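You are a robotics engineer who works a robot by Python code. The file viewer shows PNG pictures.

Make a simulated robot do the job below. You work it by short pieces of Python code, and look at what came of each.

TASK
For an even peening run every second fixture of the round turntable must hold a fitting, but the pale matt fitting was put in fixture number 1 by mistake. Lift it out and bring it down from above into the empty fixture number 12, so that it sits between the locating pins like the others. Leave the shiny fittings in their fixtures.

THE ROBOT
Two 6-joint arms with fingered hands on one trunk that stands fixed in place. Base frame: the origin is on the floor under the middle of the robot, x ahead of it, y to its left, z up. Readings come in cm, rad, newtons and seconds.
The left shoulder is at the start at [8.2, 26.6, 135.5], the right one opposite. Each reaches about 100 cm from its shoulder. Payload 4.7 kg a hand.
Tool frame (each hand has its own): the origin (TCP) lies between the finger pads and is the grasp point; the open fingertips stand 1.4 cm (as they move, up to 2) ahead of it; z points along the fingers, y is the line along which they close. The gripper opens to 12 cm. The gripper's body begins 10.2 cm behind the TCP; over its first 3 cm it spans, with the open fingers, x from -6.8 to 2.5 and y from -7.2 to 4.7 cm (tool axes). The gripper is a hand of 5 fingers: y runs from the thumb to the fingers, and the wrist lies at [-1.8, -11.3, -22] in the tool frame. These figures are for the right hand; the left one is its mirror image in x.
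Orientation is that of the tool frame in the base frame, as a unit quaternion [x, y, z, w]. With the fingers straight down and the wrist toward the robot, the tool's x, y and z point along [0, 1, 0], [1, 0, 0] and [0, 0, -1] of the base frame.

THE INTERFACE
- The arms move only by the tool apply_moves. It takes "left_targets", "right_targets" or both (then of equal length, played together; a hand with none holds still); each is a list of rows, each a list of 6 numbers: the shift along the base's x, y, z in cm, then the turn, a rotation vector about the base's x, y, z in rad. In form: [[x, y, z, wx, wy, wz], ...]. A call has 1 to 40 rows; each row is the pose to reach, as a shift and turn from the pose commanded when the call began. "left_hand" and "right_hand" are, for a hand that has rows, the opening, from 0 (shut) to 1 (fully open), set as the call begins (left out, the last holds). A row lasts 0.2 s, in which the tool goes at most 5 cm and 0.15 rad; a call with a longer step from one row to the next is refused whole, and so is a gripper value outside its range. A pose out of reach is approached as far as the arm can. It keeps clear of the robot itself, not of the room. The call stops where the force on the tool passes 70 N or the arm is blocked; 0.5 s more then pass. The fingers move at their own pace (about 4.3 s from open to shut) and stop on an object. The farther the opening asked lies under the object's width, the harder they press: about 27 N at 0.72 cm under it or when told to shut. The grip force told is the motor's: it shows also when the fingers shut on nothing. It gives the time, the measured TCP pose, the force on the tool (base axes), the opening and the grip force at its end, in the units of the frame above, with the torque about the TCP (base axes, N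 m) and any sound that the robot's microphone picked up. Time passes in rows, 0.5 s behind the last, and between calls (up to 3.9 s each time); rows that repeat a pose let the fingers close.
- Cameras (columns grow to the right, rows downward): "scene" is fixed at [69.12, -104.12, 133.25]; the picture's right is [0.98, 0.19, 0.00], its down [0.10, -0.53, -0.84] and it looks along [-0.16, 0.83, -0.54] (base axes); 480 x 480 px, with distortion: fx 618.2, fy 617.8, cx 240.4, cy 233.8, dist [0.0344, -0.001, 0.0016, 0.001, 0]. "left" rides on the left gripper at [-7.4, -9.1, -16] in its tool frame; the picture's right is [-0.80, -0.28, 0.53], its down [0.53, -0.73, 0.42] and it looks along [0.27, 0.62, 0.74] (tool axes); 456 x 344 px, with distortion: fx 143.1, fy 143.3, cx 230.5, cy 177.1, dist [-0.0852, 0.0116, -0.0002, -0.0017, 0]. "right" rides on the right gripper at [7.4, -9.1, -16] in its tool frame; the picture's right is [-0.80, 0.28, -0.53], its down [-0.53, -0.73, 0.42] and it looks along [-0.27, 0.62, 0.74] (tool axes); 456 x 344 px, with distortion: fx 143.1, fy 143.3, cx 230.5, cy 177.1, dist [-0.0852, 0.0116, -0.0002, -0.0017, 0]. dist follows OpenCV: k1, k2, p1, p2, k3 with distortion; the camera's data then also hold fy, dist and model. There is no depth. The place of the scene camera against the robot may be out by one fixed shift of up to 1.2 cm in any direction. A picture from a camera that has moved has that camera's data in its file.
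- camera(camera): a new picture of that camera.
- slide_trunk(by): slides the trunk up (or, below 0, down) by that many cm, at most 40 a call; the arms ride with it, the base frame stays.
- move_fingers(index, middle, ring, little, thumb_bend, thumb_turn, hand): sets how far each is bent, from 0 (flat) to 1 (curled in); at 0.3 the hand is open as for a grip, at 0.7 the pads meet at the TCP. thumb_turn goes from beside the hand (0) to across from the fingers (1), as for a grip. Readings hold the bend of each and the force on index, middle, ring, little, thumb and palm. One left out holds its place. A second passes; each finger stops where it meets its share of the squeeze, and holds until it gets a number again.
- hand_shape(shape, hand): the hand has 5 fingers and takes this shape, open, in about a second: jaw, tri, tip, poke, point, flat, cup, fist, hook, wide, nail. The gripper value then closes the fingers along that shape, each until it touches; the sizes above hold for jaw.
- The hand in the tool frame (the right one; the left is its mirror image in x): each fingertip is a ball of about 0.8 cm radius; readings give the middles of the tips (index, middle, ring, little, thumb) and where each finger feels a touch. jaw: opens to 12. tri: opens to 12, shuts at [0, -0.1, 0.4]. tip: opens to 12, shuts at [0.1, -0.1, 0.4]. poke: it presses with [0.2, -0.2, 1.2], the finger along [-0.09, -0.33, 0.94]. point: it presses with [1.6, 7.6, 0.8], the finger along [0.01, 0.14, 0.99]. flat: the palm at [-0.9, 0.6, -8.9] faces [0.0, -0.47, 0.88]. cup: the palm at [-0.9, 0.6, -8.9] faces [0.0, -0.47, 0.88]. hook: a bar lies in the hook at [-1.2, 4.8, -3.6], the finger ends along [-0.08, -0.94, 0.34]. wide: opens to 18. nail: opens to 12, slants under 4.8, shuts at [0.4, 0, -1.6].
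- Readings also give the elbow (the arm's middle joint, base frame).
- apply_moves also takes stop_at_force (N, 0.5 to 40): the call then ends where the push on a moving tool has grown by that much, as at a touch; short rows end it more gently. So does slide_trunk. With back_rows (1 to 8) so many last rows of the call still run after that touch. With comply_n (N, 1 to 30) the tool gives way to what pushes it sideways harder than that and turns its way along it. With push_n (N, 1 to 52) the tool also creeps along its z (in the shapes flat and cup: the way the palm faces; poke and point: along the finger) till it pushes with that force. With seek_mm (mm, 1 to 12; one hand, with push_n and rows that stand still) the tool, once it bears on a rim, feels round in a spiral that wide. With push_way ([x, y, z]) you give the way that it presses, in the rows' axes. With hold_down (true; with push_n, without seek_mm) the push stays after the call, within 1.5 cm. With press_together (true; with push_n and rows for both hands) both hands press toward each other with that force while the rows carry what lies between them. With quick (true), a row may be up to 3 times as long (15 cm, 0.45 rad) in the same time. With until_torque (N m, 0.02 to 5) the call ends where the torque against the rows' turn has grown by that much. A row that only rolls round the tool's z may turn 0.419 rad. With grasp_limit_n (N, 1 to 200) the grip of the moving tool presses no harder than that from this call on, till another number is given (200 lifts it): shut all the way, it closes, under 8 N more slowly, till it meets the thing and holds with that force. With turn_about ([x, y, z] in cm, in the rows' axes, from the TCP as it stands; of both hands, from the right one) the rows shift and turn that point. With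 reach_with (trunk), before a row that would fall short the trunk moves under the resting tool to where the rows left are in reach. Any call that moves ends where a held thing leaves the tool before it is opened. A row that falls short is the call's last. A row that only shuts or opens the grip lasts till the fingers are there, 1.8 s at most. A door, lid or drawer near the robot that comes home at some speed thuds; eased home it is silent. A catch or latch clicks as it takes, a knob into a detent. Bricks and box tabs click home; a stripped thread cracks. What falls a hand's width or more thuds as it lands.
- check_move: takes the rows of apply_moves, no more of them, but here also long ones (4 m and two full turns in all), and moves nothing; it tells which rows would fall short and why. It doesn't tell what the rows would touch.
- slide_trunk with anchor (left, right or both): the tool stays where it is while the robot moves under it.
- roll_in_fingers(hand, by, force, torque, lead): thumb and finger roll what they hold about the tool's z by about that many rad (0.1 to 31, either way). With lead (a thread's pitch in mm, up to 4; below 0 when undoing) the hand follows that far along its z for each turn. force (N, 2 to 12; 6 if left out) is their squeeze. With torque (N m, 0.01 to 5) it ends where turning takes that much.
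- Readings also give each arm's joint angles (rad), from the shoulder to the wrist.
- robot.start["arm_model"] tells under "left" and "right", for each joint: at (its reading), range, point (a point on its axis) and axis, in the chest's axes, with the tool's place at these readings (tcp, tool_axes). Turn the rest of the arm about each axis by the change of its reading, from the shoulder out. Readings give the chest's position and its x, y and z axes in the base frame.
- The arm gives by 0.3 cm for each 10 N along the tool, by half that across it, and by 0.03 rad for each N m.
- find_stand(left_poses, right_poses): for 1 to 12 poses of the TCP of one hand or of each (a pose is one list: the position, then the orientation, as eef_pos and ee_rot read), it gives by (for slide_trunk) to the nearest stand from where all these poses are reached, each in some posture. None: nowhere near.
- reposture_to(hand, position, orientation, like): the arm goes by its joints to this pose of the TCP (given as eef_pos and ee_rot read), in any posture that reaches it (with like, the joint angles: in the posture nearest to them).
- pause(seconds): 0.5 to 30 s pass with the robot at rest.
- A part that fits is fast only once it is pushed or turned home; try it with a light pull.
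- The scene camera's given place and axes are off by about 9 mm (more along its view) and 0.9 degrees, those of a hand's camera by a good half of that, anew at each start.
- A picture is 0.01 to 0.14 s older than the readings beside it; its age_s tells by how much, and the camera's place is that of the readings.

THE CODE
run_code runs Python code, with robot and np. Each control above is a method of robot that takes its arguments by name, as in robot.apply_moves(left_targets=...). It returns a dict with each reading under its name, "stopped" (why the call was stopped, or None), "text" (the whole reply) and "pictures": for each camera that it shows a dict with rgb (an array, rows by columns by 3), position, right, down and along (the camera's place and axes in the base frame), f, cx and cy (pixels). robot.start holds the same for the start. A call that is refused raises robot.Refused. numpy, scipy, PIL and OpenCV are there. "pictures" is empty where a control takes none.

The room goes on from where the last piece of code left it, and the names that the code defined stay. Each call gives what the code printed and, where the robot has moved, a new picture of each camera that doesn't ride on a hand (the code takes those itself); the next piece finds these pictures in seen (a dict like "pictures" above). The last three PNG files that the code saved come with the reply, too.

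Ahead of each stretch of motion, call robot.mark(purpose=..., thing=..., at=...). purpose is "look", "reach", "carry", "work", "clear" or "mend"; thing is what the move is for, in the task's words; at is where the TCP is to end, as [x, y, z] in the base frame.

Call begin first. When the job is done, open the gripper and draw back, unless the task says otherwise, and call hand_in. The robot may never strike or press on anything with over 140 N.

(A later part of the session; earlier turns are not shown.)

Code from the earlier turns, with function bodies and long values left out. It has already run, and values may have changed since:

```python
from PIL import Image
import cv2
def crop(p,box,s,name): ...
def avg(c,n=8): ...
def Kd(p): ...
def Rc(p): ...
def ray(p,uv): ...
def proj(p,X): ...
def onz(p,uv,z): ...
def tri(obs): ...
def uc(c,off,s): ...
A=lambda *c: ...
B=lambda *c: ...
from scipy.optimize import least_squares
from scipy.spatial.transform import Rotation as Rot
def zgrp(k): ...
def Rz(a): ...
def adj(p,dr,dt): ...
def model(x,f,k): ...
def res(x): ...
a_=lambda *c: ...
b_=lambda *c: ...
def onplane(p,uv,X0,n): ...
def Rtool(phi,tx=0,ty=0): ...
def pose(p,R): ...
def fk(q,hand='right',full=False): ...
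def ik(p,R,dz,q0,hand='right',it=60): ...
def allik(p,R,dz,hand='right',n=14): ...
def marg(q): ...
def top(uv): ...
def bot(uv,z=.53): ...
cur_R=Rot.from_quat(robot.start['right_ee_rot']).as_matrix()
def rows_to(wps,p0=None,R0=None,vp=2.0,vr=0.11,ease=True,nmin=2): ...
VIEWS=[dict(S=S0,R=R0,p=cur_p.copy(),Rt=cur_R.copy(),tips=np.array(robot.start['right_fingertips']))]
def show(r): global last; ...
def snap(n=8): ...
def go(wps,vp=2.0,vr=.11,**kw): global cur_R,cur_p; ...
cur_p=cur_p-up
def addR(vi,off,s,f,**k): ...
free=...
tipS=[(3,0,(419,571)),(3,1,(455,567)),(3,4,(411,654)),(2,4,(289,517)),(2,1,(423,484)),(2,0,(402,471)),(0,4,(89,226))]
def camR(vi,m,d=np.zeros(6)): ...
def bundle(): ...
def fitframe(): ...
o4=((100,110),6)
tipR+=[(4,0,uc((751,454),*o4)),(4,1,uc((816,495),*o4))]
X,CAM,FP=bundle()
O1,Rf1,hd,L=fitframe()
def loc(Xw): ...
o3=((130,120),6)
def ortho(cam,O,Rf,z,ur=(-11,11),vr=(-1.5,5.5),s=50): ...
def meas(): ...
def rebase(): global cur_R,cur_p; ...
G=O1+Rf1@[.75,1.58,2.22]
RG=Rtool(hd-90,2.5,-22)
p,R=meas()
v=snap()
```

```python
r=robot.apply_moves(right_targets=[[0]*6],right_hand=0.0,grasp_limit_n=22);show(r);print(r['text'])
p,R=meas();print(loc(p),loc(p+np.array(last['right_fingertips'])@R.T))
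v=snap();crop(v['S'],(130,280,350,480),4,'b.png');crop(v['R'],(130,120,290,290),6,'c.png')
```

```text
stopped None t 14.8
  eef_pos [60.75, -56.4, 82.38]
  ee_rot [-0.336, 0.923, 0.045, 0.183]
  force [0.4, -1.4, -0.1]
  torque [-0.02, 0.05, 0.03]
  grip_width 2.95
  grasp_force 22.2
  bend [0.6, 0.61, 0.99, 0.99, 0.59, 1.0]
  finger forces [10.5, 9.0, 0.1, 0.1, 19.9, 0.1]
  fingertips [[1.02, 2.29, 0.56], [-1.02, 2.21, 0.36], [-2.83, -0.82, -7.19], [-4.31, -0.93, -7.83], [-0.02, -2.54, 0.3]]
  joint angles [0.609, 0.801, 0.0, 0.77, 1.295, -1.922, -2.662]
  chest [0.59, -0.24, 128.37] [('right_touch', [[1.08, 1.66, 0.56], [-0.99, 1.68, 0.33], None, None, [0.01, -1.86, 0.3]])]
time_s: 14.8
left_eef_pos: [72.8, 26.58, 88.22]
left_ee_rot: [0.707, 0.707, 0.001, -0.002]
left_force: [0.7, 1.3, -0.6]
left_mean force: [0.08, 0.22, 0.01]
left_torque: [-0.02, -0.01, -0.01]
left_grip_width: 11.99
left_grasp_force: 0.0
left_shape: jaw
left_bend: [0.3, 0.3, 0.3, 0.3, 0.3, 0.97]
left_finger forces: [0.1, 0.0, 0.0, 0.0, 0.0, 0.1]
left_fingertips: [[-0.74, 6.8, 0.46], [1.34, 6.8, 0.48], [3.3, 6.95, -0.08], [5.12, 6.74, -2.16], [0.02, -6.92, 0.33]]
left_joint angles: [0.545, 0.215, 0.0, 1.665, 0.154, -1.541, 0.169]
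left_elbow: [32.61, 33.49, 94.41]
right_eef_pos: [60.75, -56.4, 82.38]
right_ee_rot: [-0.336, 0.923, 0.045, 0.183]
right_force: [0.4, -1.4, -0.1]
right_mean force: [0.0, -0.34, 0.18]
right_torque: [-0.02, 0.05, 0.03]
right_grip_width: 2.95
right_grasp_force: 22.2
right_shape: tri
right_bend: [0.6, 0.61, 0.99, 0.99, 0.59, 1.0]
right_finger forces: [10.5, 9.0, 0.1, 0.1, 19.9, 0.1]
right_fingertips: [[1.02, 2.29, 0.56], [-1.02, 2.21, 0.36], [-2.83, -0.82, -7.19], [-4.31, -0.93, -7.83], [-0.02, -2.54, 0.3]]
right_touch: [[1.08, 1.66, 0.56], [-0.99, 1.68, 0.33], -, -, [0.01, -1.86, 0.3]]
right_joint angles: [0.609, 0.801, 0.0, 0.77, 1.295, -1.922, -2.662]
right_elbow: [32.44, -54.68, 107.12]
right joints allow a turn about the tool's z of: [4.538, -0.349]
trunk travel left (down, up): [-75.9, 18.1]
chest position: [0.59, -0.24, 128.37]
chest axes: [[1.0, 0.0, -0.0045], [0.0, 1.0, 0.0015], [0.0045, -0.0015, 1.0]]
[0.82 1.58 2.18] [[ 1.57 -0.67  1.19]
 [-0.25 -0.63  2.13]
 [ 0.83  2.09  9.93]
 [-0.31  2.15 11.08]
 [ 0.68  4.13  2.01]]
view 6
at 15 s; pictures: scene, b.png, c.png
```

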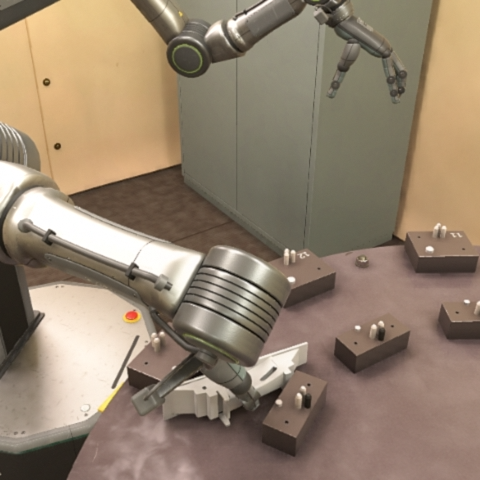

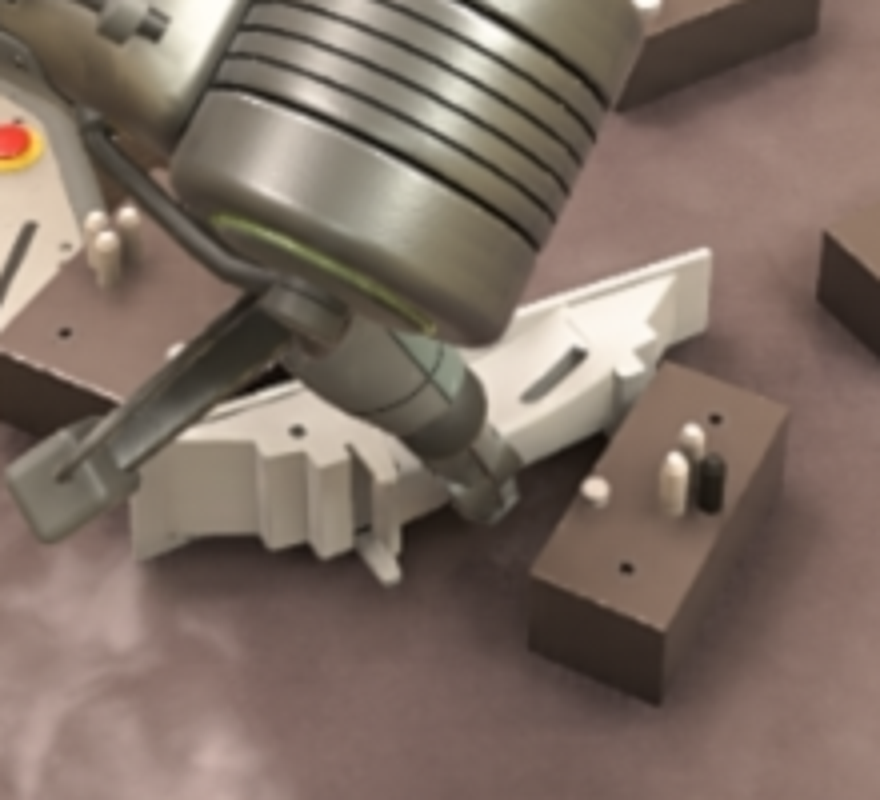

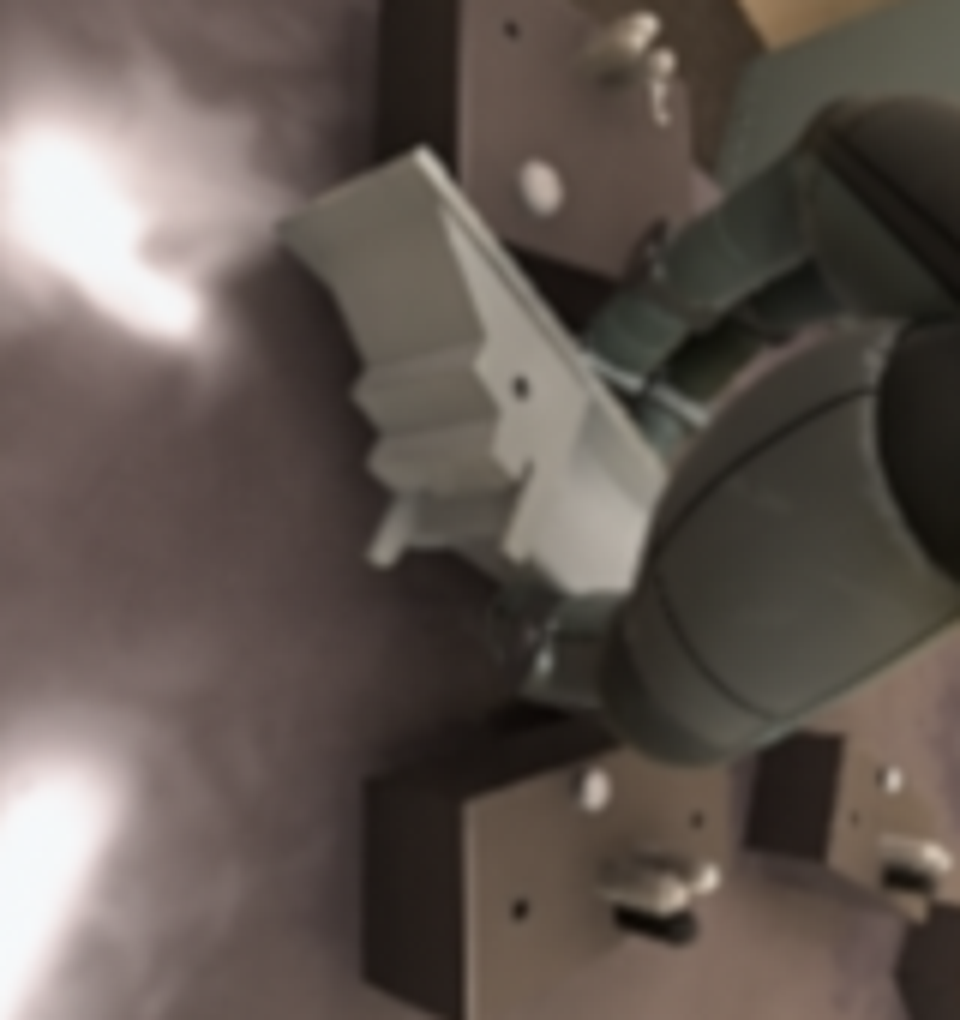

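```python
p,R=meas();tF=R.T@(O1-p);RF=R.T@Rf1   # fitting in the tool frame
def seat():
    Rs=Rz(X[3]);Os=(model(X,0,'oe')+model(X,0,'ie'))/2
    m=np.mean([model(X,0,k) for k in ['o1','o2','i1','i2']],0);Os=Os+Rs[:,1]*((m-Os)@Rs[:,1]);Os[2]=X[2]+X[9]/2;return Os,Rs
def tool_for(Of,Rf): Rt=Rf@RF.T;return Of-Rt@tF,Rt
Os,Rs=seat();pS,RS=tool_for(Os,Rs);print(Os,pS)
rebase()
lift=[(cur_p+[0,0,4.0],cur_R),(cur_p+[0.3,0.8,7.5],Rz(np.radians(-10))@cur_R)]
c=robot.check_move(right_targets=rows_to(lift+[(pS+[0,0,4],RS),(pS,RS)]));print(c['text'])
if 'every row' in c['text']:
    robot.mark(purpose='carry',thing='pale matt fitting',at=[float(v) for v in pS])
    r=go(lift,vp=1.0,vr=.06)
    v=snap();crop(v['S'],(130,230,350,430),4,'b.png');crop(v['R'],(130,120,290,290),6,'c.png')
```

```text
[ 69.76 -38.97  83.12] [ 68.04 -39.42  85.29]
offset [-0.05 -0.04 -0.04] [-0.09  0.44  0.2 ]
every row is in reach
right fingertips at the last pose, as now bent (base frame): [[69.2, -37.2, 84.3], [70.4, -38.6, 85.2], [67.6, -39.7, 93.1], [68.3, -40.4, 94.3], [66.2, -41.1, 85.1]]
stopped stopped in row 9 (right hand): the held thing left the tool; the commanded pose is now the measured one t 17.1
  eef_pos [61.04, -55.48, 89.75]
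  ee_rot [-0.256, 0.948, 0.028, 0.189]
  force [-0.3, 0.4, 0.9]
  torque [-0.02, 0.01, -0.01]
  grip_width 0.91
  grasp_force 0.0
  bend [0.66, 0.66, 0.95, 0.96, 0.67, 1.0]
  finger forces [0.1, 0.0, 0.0, 0.0, 0.1, 0.1]
  fingertips [[1.15, 1.38, 0.52], [-1.0, 1.34, 0.46], [-3.05, -0.72, -6.66], [-4.34, -1.02, -7.41], [0.05, -1.5, 0.37]]
  joint angles [0.532, 0.894, 0.0, 1.073, 1.506, -1.874, -2.279]
  chest [0.57, -0.22, 128.37] []
view 7
at 17 s; pictures: scene, b.png, c.png
```

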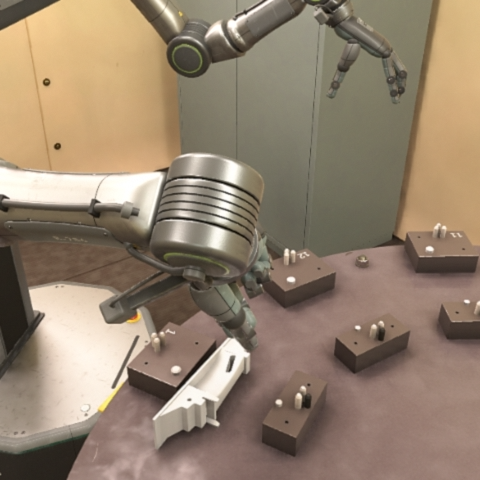

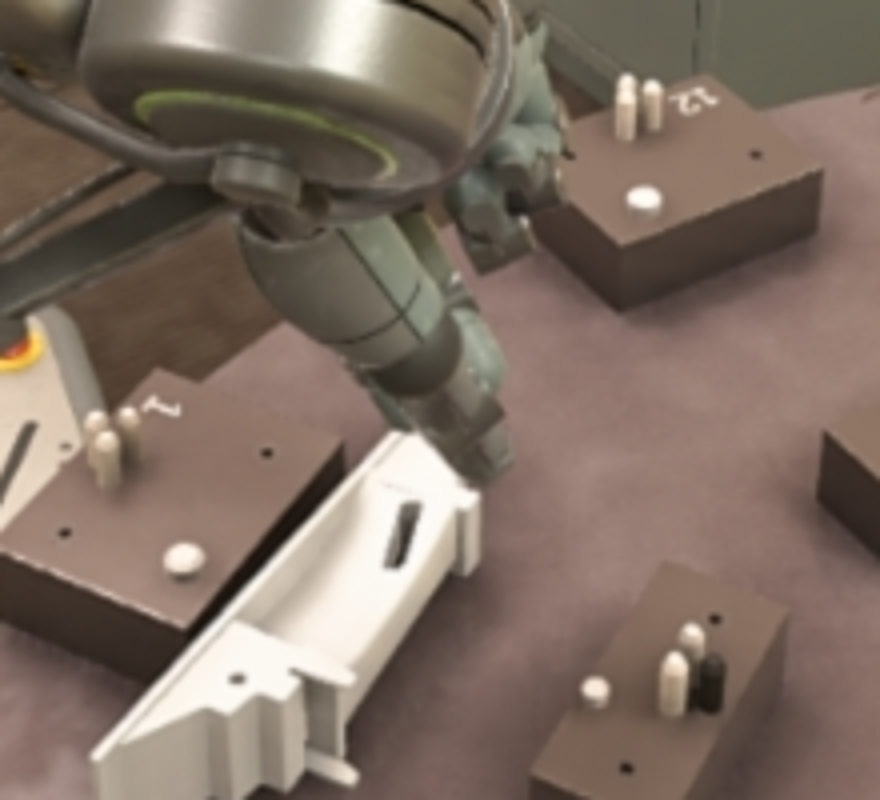

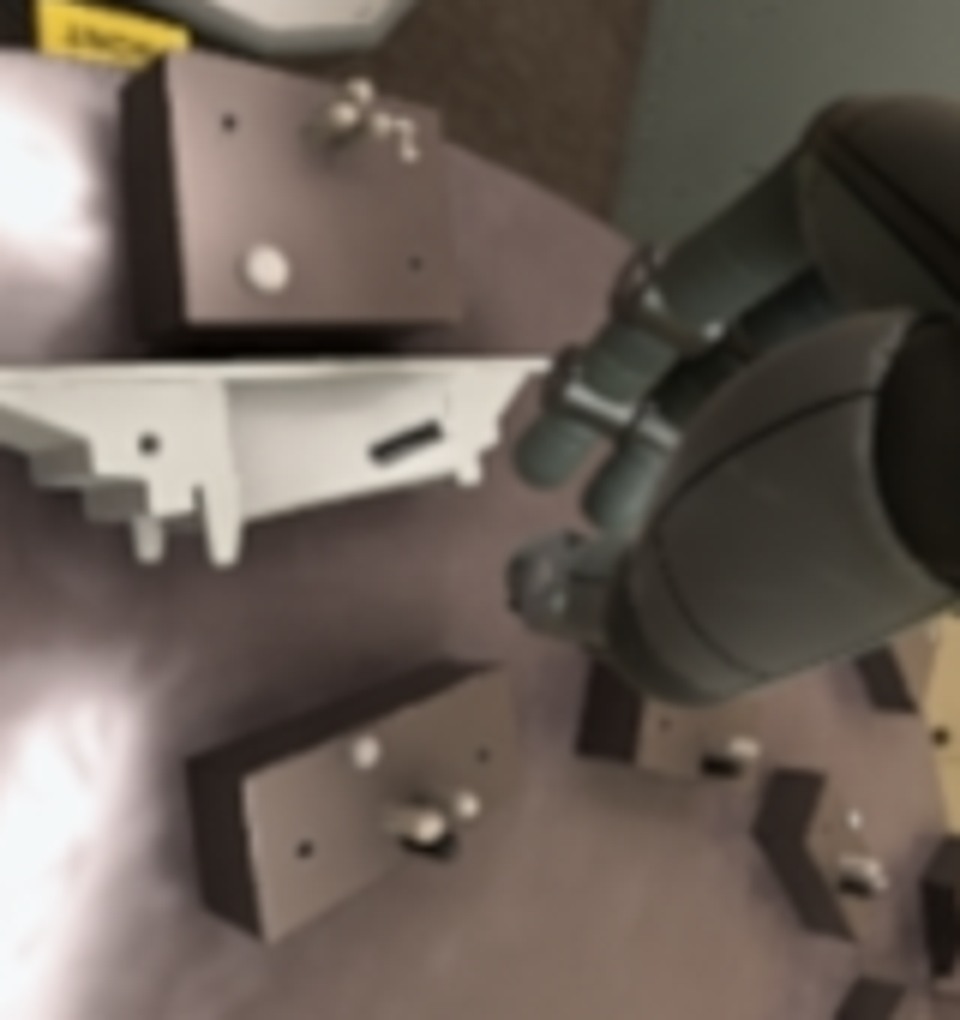

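```python
print([l for l in r['text'].split('\n') if not l.startswith('left')])
crop(v['S'],(135,320,275,460),7,'a.png');crop(v['R'],(90,110,250,240),7,'b.png');crop(v['R'],(0,0,456,344),2,'c.png')
```

```text
['time_s: 17.1', 'right_eef_pos: [61.04, -55.48, 89.75]', 'right_ee_rot: [-0.256, 0.948, 0.028, 0.189]', 'right_force: [-0.3, 0.4, 0.9]', 'right_torque: [-0.02, 0.01, -0.01]', 'right_grip_width: 0.91', 'right_grasp_force: 0.0', 'right_shape: tri', 'right_bend: [0.66, 0.66, 0.95, 0.96, 0.67, 1.0]', 'right_finger forces: [0.1, 0.0, 0.0, 0.0, 0.1, 0.1]', 'right_fingertips: [[1.15, 1.38, 0.52], [-1.0, 1.34, 0.46], [-3.05, -0.72, -6.66], [-4.34, -1.02, -7.41], [0.05, -1.5, 0.37]]', 'right_joint angles: [0.532, 0.894, 0.0, 1.073, 1.506, -1.874, -2.279]', 'right_elbow: [29.09, -57.74, 107.99]', "right joints allow a turn about the tool's z of: [4.014, -0.175]", 'trunk travel left (down, up): [-76.0, 18.0]', 'chest position: [0.57, -0.22, 128.37]', 'chest axes: [[1.0, 0.0, -0.0044], [0.0, 1.0, 0.0014], [0.0044, -0.0014, 1.0]]', 'stopped in row 9 (right hand): the held thing left the tool; the commanded pose is now the measured one']
at 17 s; pictures: a.png, b.png, c.png
```

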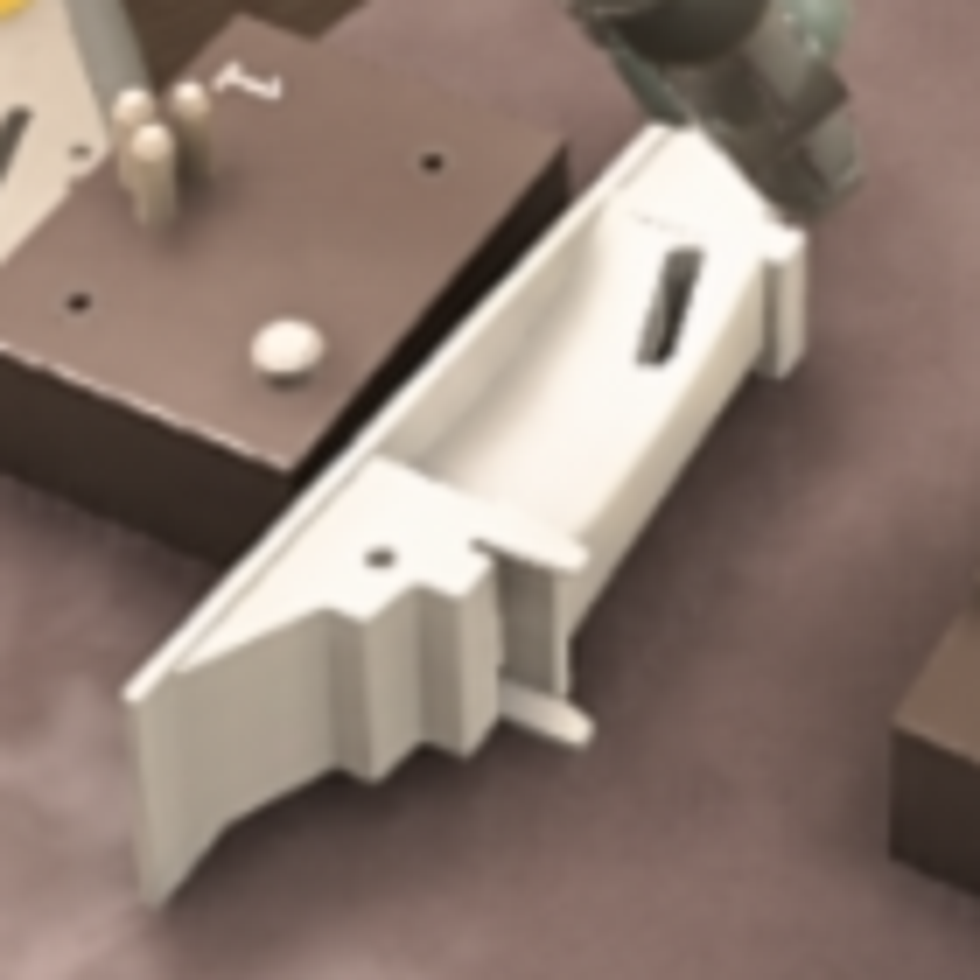

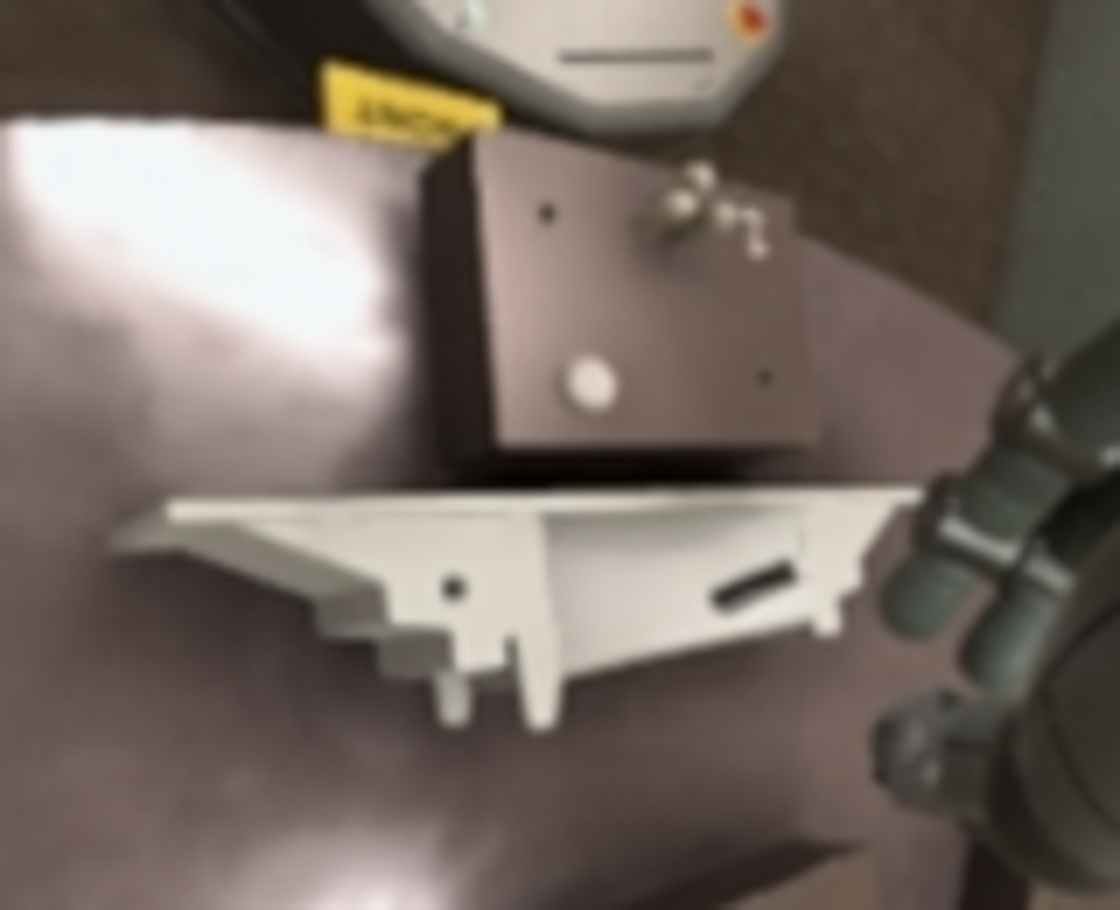

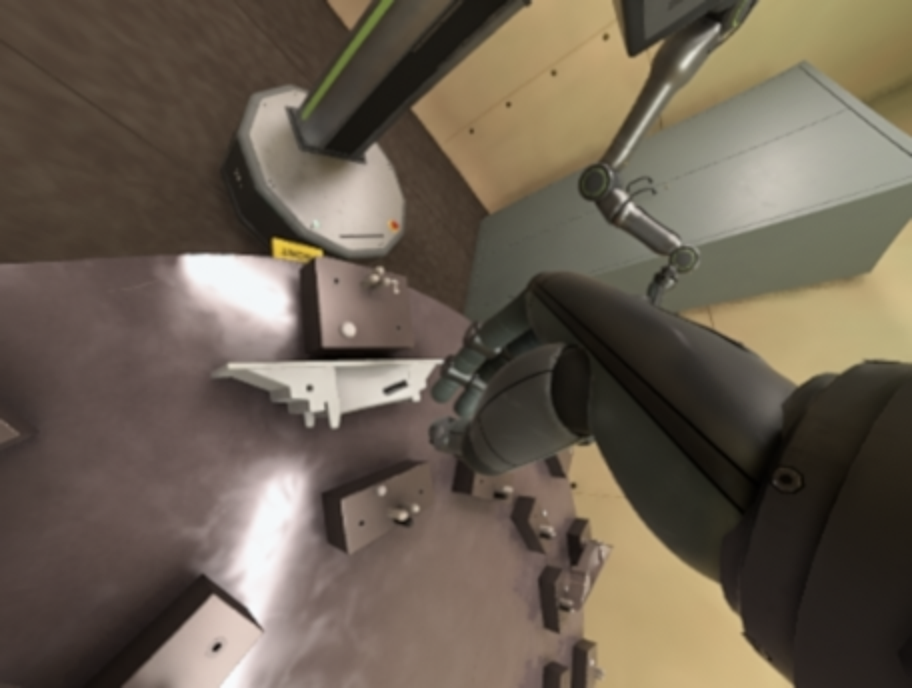

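```python
o5=((130,120),6);o7=((90,110),7);s7=((135,320),7)
addR(5,*o5,1,oa=(510,29),obt=(540,187),ia=(518,908),ib=(695,820),ibt=(594,791),d1=(464,799),d1b=(362,777));addR(5,*o5,0,ibt=(889,778),ia=(855,817))
addR(7,*o7,1,oa=(547,212),ob=(765,377),obt=(591,383),c1=(472,130),c4=(500,443),c3=(820,440))
addR(7,*o5,1,ia=(305,850),ib=(483,754),ibt=(365,752),i1=(428,826),i2=(467,804),d1=(243,779),d4=(265,943),d1b=(185,760));addR(7,*o5,0,ia=(665,723));addR(7,*o5,-1,ibt=(854,819))
X,CAM,FP=bundle();O1,Rf1,hd,L=fitframe();print(O1,hd,L)
obsF=[]
def addF(ps,c,off,s,**k):
    for n,cc in k.items():obsF.append((ps,c,n,uc(cc,off,s)))
addF(0,'S',(155,360),12,TB=(79,365),BB=(117,714),H=(597,336),P5=(503,415),P7=(662,445),P5b=(512,692),P7b=(668,720),fin=(878,481),tab=(882,778))
addF(0,'S',(230,335),12,TS=(930,91),Q7=(737,450),Q8=(668,475),sA=(378,545),sB=(547,388))
addF(0,2,(150,180),10,TB=(507,838),TS=(812,130),sA=(755,426),sB=(782,333))
addF(0,3,*o3,TB=(110,680),TS=(615,568),H=(283,702),BB=(52,660),fin=(337,797),P7=(283,760),P5=(238,735))
addF(0,4,*o4,TB=(420,323),BB=(331,365),H=(523,507),P5=(474,491),P7=(489,561),P5b=(395,505),P7b=(411,563),tab=(426,640),fin=(513,651))
addF(0,5,*o5,TB=(422,149),BB=(274,227),H=(519,390),P5=(471,362),P7=(487,447),P5b=(351,395),P7b=(365,463),tab=(378,563),fin=(512,556))
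addF(1,7,*o7,TB=(166,508),BB=(104,545),H=(454,587),P5=(388,624),P7=(453,671),P5b=(318,638),P7b=(378,677),tab=(453,724),fin=(541,731),Q7=(842,630),Q8=(815,637),sA=(713,604),sB=(795,570))
addF(1,'S',*s7,TB=(131,697),BB=(153,908),H=(379,557),P5=(362,622),P7=(460,598),P5b=(372,785),P7b=(467,759),tab=(588,738),fin=(585,560),Q7=(805,235),Q8=(783,262),sA=(655,364),sB=(686,250))
fn=sorted({o[2] for o in obsF})
def poses(y): return [(O1,Rf1),(y[:3],Rz(y[3])@Rot.from_rotvec([y[4],y[5],0]).as_matrix())]
def resF(y):
    PS=poses(y);M=y[6:].reshape(-1,3)
    return np.ravel([proj(CAM[c],PS[ps][0]+PS[ps][1]@M[fn.index(n)])[0]-uv for ps,c,n,uv in obsF])
s=least_squares(resF,np.r_[56.5,-56,80.2,np.radians(250),0,0,np.tile([0,1,2.],len(fn))]);y=s.x
FM=dict(zip(fn,y[6:].reshape(-1,3)));print(np.sqrt(np.mean(s.fun**2)),y[:3],np.degrees(y[3:6]));print(FM)
O2,Rf2=poses(y)[1];hd2=np.degrees(y[3])
loc2=lambda Xw:(Xw-O2)@Rf2
for f in [1,2]:
  for k in ['c1','c2','c3','c4','d1','d2','d3','d4','obt','o1','o2','i1']: print(f,k,loc2(model(X,f,k)))
S7=dict(CAM['S']);S7['rgb']=VIEWS[7]['S']['rgb']
Image.fromarray(np.vstack([ortho(CAM['S'],O1,Rf1,2.8),ortho(S7,O2,Rf2,2.8),ortho(CAM[7],O2,Rf2,2.8)])).save('a.png')
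```

```text
rms 0.8127997410681583 C [ 95.43 -67.07  83.09] [0.14 0.17 0.07] th 132.19893926355036 0.2530225405761927 z [ 0.45  0.45  1.74  1.81 -2.9   0.05]
scene [ 0.24 -0.22 -0.34] [ 0.7  -1.52  1.45] hand [-0.19 -0.63 -0.02] [-0.57  0.02 -0.28] [0.07 0.08 0.08]
{'TB': array([ 53.06, -60.7 ,  84.69]), 'TS': array([ 67.74, -48.63,  83.14]), 'H': array([ 57.43, -59.05,  84.15]), 'BB': array([ 53.11, -60.56,  79.98]), 'estop': array([18.37, 14.98, 27.48])} [0.06 0.07 0.1 ]
[[-0.05  0.02  0.01 -0.01  0.   -0.  ]
 [ 0.05  0.02 -0.03  0.01  0.01 -0.02]
 [ 0.01 -0.01  0.    0.   -0.01  0.  ]
 [-0.05  0.04 -0.05  0.   -0.03 -0.04]
 [ 0.11  0.05 -0.   -0.02 -0.    0.05]
 [ 0.07  0.    0.09 -0.04  0.06  0.  ]
 [-0.07 -0.05  0.    0.02 -0.02  0.02]]
[[-0.11 -0.68  0.12 -0.74 -0.15 -0.08  0.18  0.12  0.02 -0.19  0.62 -0.24 -1.14  0.51 -0.03 -0.91  1.17  0.16 -0.62  0.04 -0.38  0.84 -0.52 -0.57
  -0.74 -0.49  0.33 -0.16 -0.33]
 [-0.94  0.05 -0.82  0.67  0.08  0.24 -0.52 -0.11  0.03 -0.11 -0.64 -0.31 -0.03 -0.06  0.6   0.75  0.    0.4   0.18  0.45 -0.3   0.37 -0.11 -1.56
  -0.75 -0.31  0.27  0.19 -1.13]]
[ 60.4  -54.66  80.19] 219.41276644676466 19.005465506600153
0.2269048189274627 [ 56.37 -55.78  80.2 ] [251.98   0.29  -0.46]
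{'BB': array([ 9.39, -0.04, -0.22]), 'H': array([5.07, 1.49, 3.95]), 'P5': array([6.32, 1.98, 4.04]), 'P5b': array([6.29, 2.01, 0.45]), 'P7': array([5.18, 2.96, 3.97]), 'P7b': array([5.18, 2.97, 0.42]), 'Q7': array([-4.88,  3.56,  3.34]), 'Q8': array([-4.07,  3.58,  3.38]), 'TB': array([ 9.49, -0.01,  4.51]), 'TS': array([-9.5 ,  0.  ,  2.95]), 'fin': array([3.71, 4.31, 4.06]), 'sA': array([-1.58,  2.48,  2.69]), 'sB': array([-3.83,  1.84,  3.1 ]), 'tab': array([3.61, 4.25, 0.05])}
1 c1 [ 3.44 -8.14  2.91]
1 c2 [-5.43 -8.23  2.98]
1 c3 [-5.39 -1.35  2.94]
1 c4 [ 3.35 -1.33  2.87]
1 d1 [3.25 9.36 2.87]
1 d2 [-5.39  9.29  2.94]
1 d3 [-5.47 13.15  2.92]
1 d4 [ 3.22 13.21  2.85]
1 obt [ 1.49 -2.64  3.34]
1 o1 [-0.42 -6.58  4.67]
1 o2 [-1.59 -6.59  4.68]
1 i1 [-0.48 11.68  4.65]
2 c1 [27.19  0.77  2.67]
2 c2 [19.56 -3.73  2.75]
2 c3 [16.15  2.24  2.75]
2 c4 [23.71  6.63  2.67]
2 d1 [18.28 15.84  2.71]
2 d2 [10.83 11.46  2.8 ]
2 d3 [ 8.84 14.76  2.79]
2 d4 [16.33 19.16  2.71]
2 obt [22.76  4.57  3.14]
2 o1 [23.08  0.19  4.45]
2 o2 [22.07 -0.4   4.46]
2 i1 [13.9  15.98  4.51]
at 17 s; pictures: a.png
```

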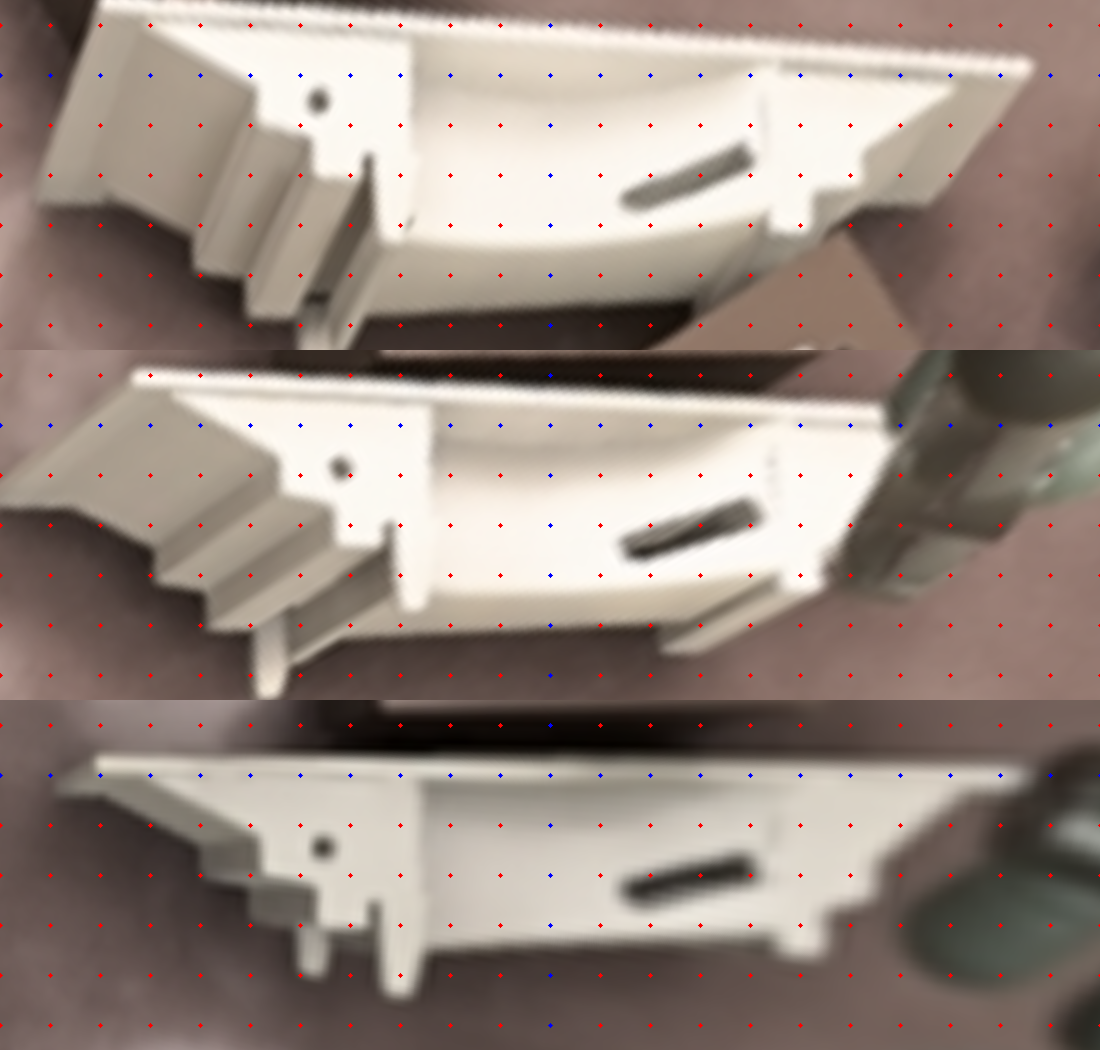

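```python
from scipy.optimize import minimize
from PIL import ImageDraw
def R2(a): return np.array([[np.cos(a),-np.sin(a)],[np.sin(a),np.cos(a)]])
SUP={'ends':(np.array([[-9.5,0],[9.5,0],[3.6,4.2]]),np.array([.37,.30,.33])),
     'mid':(np.array([[-9.5,0],[-4,0],[3,0],[9.5,0],[3.6,4.2]]),np.array([.19,.18,.16,.14,.33]))}
def simpush(path,sup,mu=.9,st=(0,0,0),rb=.7,ds=.15):
    Pn,wn=SUP[sup];o=np.array(st[:2],float);a=st[2];path=np.array(path,float);uc_=None
    for A_,B_ in zip(path,path[1:]):
        n=int(np.linalg.norm(B_-A_)/ds)+1
        for i in range(1,n+1):
            f=A_+(B_-A_)*i/n;fl=R2(-a)@(f-o);d=R2(-a)@(B_-A_)/n;pen=fl[1]+rb+.14
            if pen<=0:continue
            c=np.array([fl[0],-.14]);uc_=fl[0]
            def vel(t,P): return t[:2]+t[2]*np.c_[-P[:,1],P[:,0]]
            def wrench(t):
                V=vel(t,Pn);F=wn[:,None]*V/np.sqrt((V**2).sum(1)+1e-6)[:,None];r=Pn-c
                return F.sum(0),(r[:,0]*F[:,1]-r[:,1]*F[:,0]).sum()
            from scipy.optimize import brentq
            def tw(du):
                g=lambda w:np.array([du+w*c[1],pen-w*c[0],w]);return g(brentq(lambda w:wrench(g(w))[1],-1,1))
            t=tw(d[0]);F=wrench(t)[0]
            if abs(F[0])>mu*F[1]:
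                sg=np.sign(F[0]);h=lambda du:(lambda F:sg*F[0]-mu*F[1])(wrench(tw(du))[0]);t=tw(brentq(h,d[0],-sg*1.0))
            o=o+R2(a)@t[:2];a+=t[2]
    return o,a,uc_
outline=np.array([[-9.5,-.14],[9.5,-.14],[9.5,.14],[8.5,.14],[6.3,1.25],[6.3,2],[5.2,2.15],[5.2,2.97],[4,2.97],[3.9,4.3],[3.4,4.3],[3.2,3.5],[-4.1,3.1],[-4.1,3.58],[-4.9,3.58],[-5,2.7],[-6,2.5],[-6,1.9],[-8.2,.14],[-9.5,.14]])
def boxd(P,u0,u1,v0,v1):
    P=np.atleast_2d(P);dx=np.maximum(u0-P[:,0],P[:,0]-u1);dy=np.maximum(v0-P[:,1],P[:,1]-v1)
    return (np.hypot(np.maximum(dx,0),np.maximum(dy,0))+np.minimum(np.maximum(dx,dy),0)).min()
dense=np.vstack([np.linspace(a,b,30) for a,b in zip(outline,np.roll(outline,-1,0))])
OB=(-5.4,3.35,-8.2,-1.34);IB=(-5.4,3.25,9.3,13.2)
def score(o,a):
    T=lambda P:o+np.atleast_2d(P)@R2(a).T
    return f'hd {hd2+np.degrees(a):.1f} com {T([.5,1.4])[0]} gapO {boxd(T(dense),*OB):.2f} gapI {boxd(T(dense),*IB):.2f} index {boxd(T([2.1,-2.7]),*OB):.2f} thumb {boxd(T([.8,5.4]),*IB):.2f}'
print('first',score(loc2(O1)[:2],np.radians(hd-hd2)))
for path in [[(-6.9,-1.6),(-6.9,-.8),(-6.9,5.5)],[(-6.9,-1.6),(-6.9,-.8),(-8,5.5)],[(-6.9,-1.6),(-6.9,-.8),(-9,5.8)],[(-6.9,-1.6),(-6.9,-.8),(-8.7,2.5),(-8.7,6)],[(-6.9,-1.6),(-6.9,-.8),(-5.5,5)]]:
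    print(path)
    for sup in SUP:
        for mu in [.5,1.0]:
            o,a,uc_=simpush(path,sup,mu);print('  ',sup,mu,score(o,a),round(uc_,1))
```

```text
first hd 219.4 com [-1.13  4.39] gapO 0.89 gapI 0.17 index 1.41 thumb 1.70
[(-6.9, -1.6), (-6.9, -0.8), (-6.9, 5.5)]
   ends 0.5 hd 228.7 com [0.73 4.66] gapO 2.96 gapI 0.50 index 1.60 thumb 1.08 -6.9
   ends 1.0 hd 228.0 com [0.52 4.65] gapO 2.78 gapI 0.46 index 1.59 thumb 1.12 -6.7
   mid 0.5 hd 221.7 com [0.41 3.83] gapO 1.44 gapI 0.87 index 0.82 thumb 2.17 -6.7
   mid 1.0 hd 221.7 com [0.4  3.83] gapO 1.44 gapI 0.87 index 0.82 thumb 2.17 -6.7
[(-6.9, -1.6), (-6.9, -0.8), (-8, 5.5)]
   ends 0.5 hd 228.9 com [0.31 4.4 ] gapO 2.55 gapI 0.78 index 1.34 thumb 1.34 -7.6
   ends 1.0 hd 226.7 com [-0.28  4.33] gapO 2.03 gapI 0.70 index 1.27 thumb 1.49 -7.0
   mid 0.5 hd 221.7 com [-0.21  3.54] gapO 0.90 gapI 1.15 index 0.54 thumb 2.45 -7.3
   mid 1.0 hd 221.6 com [-0.23  3.54] gapO 0.88 gapI 1.15 index 0.54 thumb 2.46 -7.2
[(-6.9, -1.6), (-6.9, -0.8), (-9, 5.8)]
   ends 0.5 hd 228.8 com [0.23 4.29] gapO 2.41 gapI 0.89 index 1.23 thumb 1.45 -8.6
   ends 1.0 hd 225.6 com [-0.54  4.11] gapO 1.63 gapI 0.84 index 1.07 thumb 1.74 -7.9
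   mid 0.5 hd 221.8 com [-0.41  3.4 ] gapO 0.67 gapI 1.30 index 0.39 thumb 2.60 -8.2
   mid 1.0 hd 221.7 com [-0.45  3.4 ] gapO 0.63 gapI 1.30 index 0.39 thumb 2.60 -8.1
[(-6.9, -1.6), (-6.9, -0.8), (-8.7, 2.5), (-8.7, 6)]
   ends 0.5 hd 227.4 com [0.23 4.38] gapO 2.37 gapI 0.69 index 1.33 thumb 1.41 -8.3
   ends 1.0 hd 224.2 com [-0.46  4.2 ] gapO 1.60 gapI 0.66 index 1.16 thumb 1.70 -7.7
   mid 0.5 hd 220.2 com [-0.42  3.5 ] gapO 0.59 gapI 1.10 index 0.51 thumb 2.56 -7.9
   mid 1.0 hd 220.0 com [-0.46  3.5 ] gapO 0.56 gapI 1.09 index 0.51 thumb 2.56 -7.9
[(-6.9, -1.6), (-6.9, -0.8), (-5.5, 5)]
   ends 0.5 hd 230.4 com [1.52 4.63] gapO 3.34 gapI 0.66 index 1.57 thumb 1.06 -6.2
   ends 1.0 hd 230.6 com [1.86 4.53] gapO 3.39 gapI 0.77 index 1.47 thumb 1.20 -6.5
   mid 0.5 hd 225.4 com [1.51 4.  ] gapO 2.43 gapI 0.94 index 0.96 thumb 1.88 -6.3
   mid 1.0 hd 226.0 com [1.84 3.92] gapO 2.53 gapI 1.06 index 0.87 thumb 2.01 -6.6
at 17 s; pictures: none, as the robot has not moved
```

```python
for ph,uv in [(132,(0,4.2)),(135,(0,4.6)),(138,(.5,4.8))]:
  Gx=O2+Rf2@[*uv,2.2];print(ph,Gx)
  for tx,ty in [(2.5,-22),(5,-22),(8,-15),(8,-22),(10,-12),(12,-8)]:
    R=Rtool(ph,tx,ty);o=[]
    for dz in [0,4]:
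        q,e=ik(Gx+[0,0,dz],R,-7,last['right_joint angles'],it=200);o.append(f'({q[3]:.2f},{q[5]:.2f},{q[6]:.2f}) {e:.3f}')
    print('  ',tx,ty,*o,robot.check_move(right_targets=rows_to([(Gx+[0,0,4],R),(Gx,R)]))['text'].split('\n')[0][:120])
```

```text
132 [ 60.36 -57.06  82.42]
   2.5 -22 (0.68,-1.94,-2.76) 0.000 (0.80,-1.99,-2.65) 0.000 every row is in reach
   5 -22 (0.78,-1.92,-2.72) 0.000 (0.88,-1.97,-2.62) 0.000 every row is in reach
   8 -15 (0.87,-1.94,-2.61) 0.000 (0.96,-1.99,-2.53) 0.000 every row is in reach
   8 -22 (0.88,-1.88,-2.68) 0.000 (0.97,-1.93,-2.59) 0.000 every row is in reach
   10 -12 (0.92,-1.94,-2.56) 0.000 (1.00,-2.00,-2.48) 0.000 every row is in reach
   12 -8 (0.96,-1.96,-2.50) 0.000 (1.04,-2.01,-2.43) 0.020 every row is in reach
135 [ 60.74 -57.18  82.42]
   2.5 -22 (0.60,-1.96,-2.85) 0.000 (0.74,-2.01,-2.74) 0.017 every row is in reach
   5 -22 (0.71,-1.94,-2.80) 0.000 (0.83,-1.99,-2.70) 0.000 every row is in reach
   8 -15 (0.82,-1.95,-2.68) 0.000 (0.91,-2.01,-2.60) 0.011 every row is in reach
   8 -22 (0.82,-1.91,-2.75) 0.000 (0.92,-1.96,-2.66) 0.000 every row is in reach
   10 -12 (0.88,-1.96,-2.63) 0.000 (0.97,-2.01,-2.55) 0.019 every row is in reach
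   12 -8 (0.93,-1.97,-2.57) 0.000 (1.01,-2.01,-2.50) 0.041 every row is in reach
138 [ 60.78 -57.72  82.42]
   2.5 -22 (0.50,-1.97,-2.95) 0.000 (0.66,-2.01,-2.83) 0.047 right hand would fall short: row 4 (row 4: joint 5 at its end (1 is at the shoulder); short by 1.4 cm and 0.07 rad; anot
   5 -22 (0.64,-1.96,-2.89) 0.000 (0.76,-2.01,-2.79) 0.018 every row is in reach
   8 -15 (0.77,-1.97,-2.76) 0.000 (0.87,-2.01,-2.68) 0.037 every row is in reach
   8 -22 (0.76,-1.93,-2.84) 0.000 (0.87,-1.99,-2.75) 0.000 every row is in reach
   10 -12 (0.84,-1.97,-2.71) 0.000 (0.93,-2.01,-2.63) 0.042 right hand would fall short: row 4 (row 4: joint 5 at its end (1 is at the shoulder); short by 0.4 cm and 0.052 rad; ano
   12 -8 (0.90,-1.98,-2.65) 0.000 (0.98,-2.01,-2.58) 0.060 right hand would fall short: row 4, 5 (row 4: joint 5 at its end (1 is at the shoulder); short by 0.3 cm and 0.052 rad;
at 17 s; pictures: scene
```

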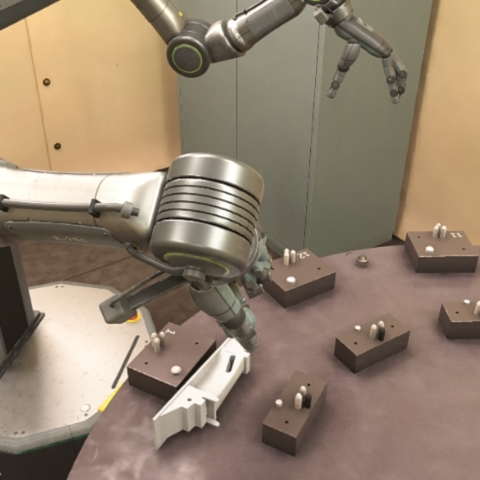

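```python
Rf2z=Rz(np.radians(hd2));O2z=np.r_[O2[:2],O1[2]];w2=lambda *c:O2z+Rf2z@np.array(c,float);loc2=lambda Xw:(Xw-O2z)@Rf2z
robot.mark(purpose='mend',thing='pale matt fitting',at=[float(v) for v in w2(-7,5.5,2)])
r=robot.hand_shape(shape='poke',hand='right');show(r)
p,R=meas();print((np.array(last['right_fingertips'])@R.T)@Rf2z)
v=snap();crop(v['S'],(130,230,350,460),4,'b.png');crop(v['R'],(100,120,290,290),5,'c.png')
```

```text
stopped None t 18.8
  eef_pos [61.05, -55.49, 89.77]
  ee_rot [-0.254, 0.948, 0.03, 0.19]
  force [-0.5, 0.1, -0.3]
  torque [0.02, 0.01, 0.03]
  grip_width 0.0
  grasp_force 0.1
  bend [0.7, 0.91, 0.94, 0.92, 1.0, 0.94]
  finger forces [0.1, 0.0, 0.0, 0.0, 0.0, 0.1]
  fingertips [[0.23, 0.4, 0.44], [-1.15, -0.39, -5.19], [-3.02, -0.84, -6.38], [-4.56, -1.11, -6.55], [1.3, 0.14, -4.66]]
  joint angles [0.532, 0.894, 0.0, 1.072, 1.508, -1.874, -2.281]
  chest [0.57, -0.24, 128.37] []
[[-0.22 -0.31 -0.51]
 [ 0.78 -0.46  5.25]
 [ 0.08  0.68  7.07]
 [-0.76  1.78  7.82]
 [ 1.99 -2.21  3.82]]
view 8
at 19 s; pictures: scene, b.png, c.png
```

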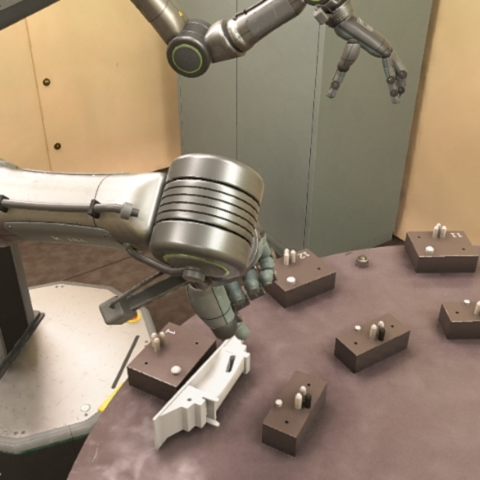

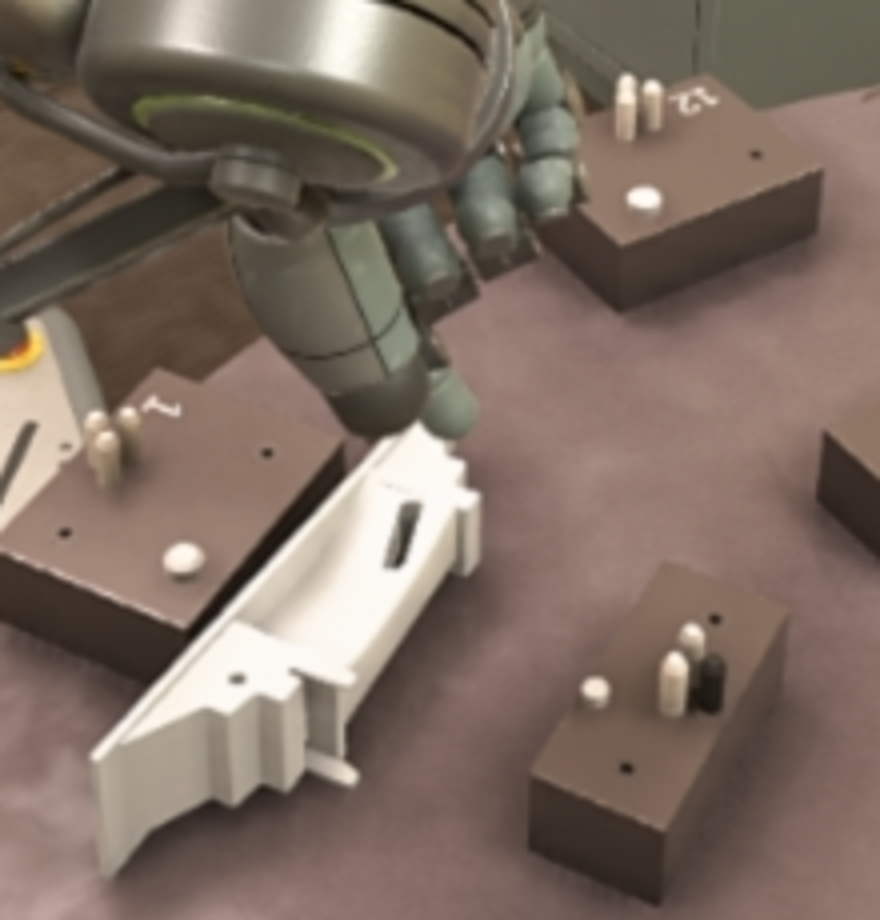

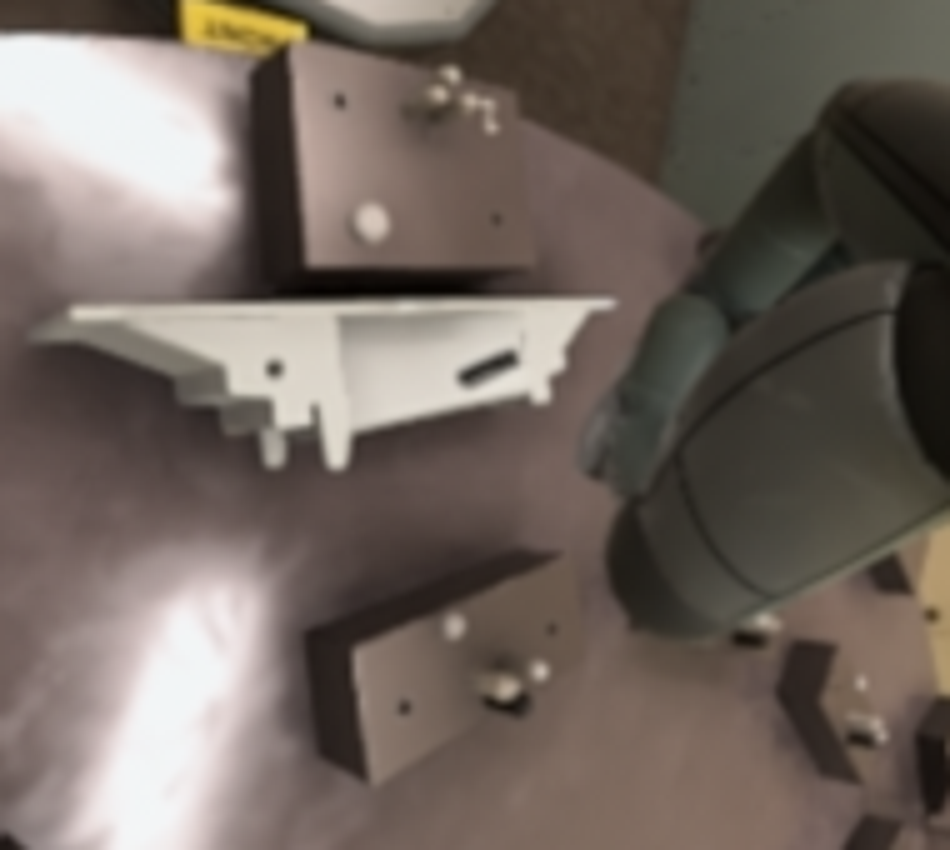

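```python
rebase();RP=cur_R.copy();tipo=RP@np.array(last['right_fingertips'][0]);tp=lambda *c:(w2(*c)-tipo,RP)
wp=[tp(-6.4,-.9,6.2),tp(-7.1,-1.6,4.6),tp(-7.1,-1.6,1.45)]
c=robot.check_move(right_targets=rows_to(wp+[tp(-7.1,5.5,1.45)]));print(c['text'])
if 'every row' in c['text']:
    r=go(wp+[tp(-7.1,-.8,1.4),tp(-7.6,3.0,1.4)],vp=.8,stop_at_force=10)
    p,R=meas();print(loc2(p+R@np.array(last['right_fingertips'][0])))
    v=snap();crop(v['S'],(130,270,350,480),4,'b.png');crop(v['R'],(100,120,290,290),5,'c.png')
```

```text
offset [ 0.01 -0.01  0.02] [ 0.29 -0.04 -0.18]
every row is in reach
right fingertips at the last pose, as now bent (base frame): [[63.8, -50.7, 81.6], [63.4, -51.5, 87.4], [64.6, -51.2, 89.2], [65.9, -50.8, 90.0], [61.4, -52.3, 86.0]]
stopped None t 26.0
  eef_pos [61.73, -49.74, 82.15]
  ee_rot [-0.256, 0.948, 0.029, 0.19]
  force [-0.7, 0.6, -0.2]
  torque [0.02, 0.02, 0.0]
  grip_width 0.0
  grasp_force 0.1
  bend [0.71, 0.93, 0.95, 0.96, 1.0, 1.0]
  finger forces [0.7, 0.1, 0.1, 0.0, 0.0, 0.0]
  fingertips [[0.36, 0.09, 0.39], [-1.11, -0.38, -5.57], [-3.02, -0.97, -6.61], [-4.55, -1.04, -7.29], [0.65, -0.45, -4.84]]
  joint angles [0.487, 0.752, 0.0, 1.089, 1.391, -1.785, -2.293]
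  chest [0.57, -0.2, 128.37] [('right_touch', [[0.04, -0.68, 0.54], None, None, None, None])]
[-7.31  3.05  1.46]
view 9
at 26 s; pictures: scene, b.png, c.png
```

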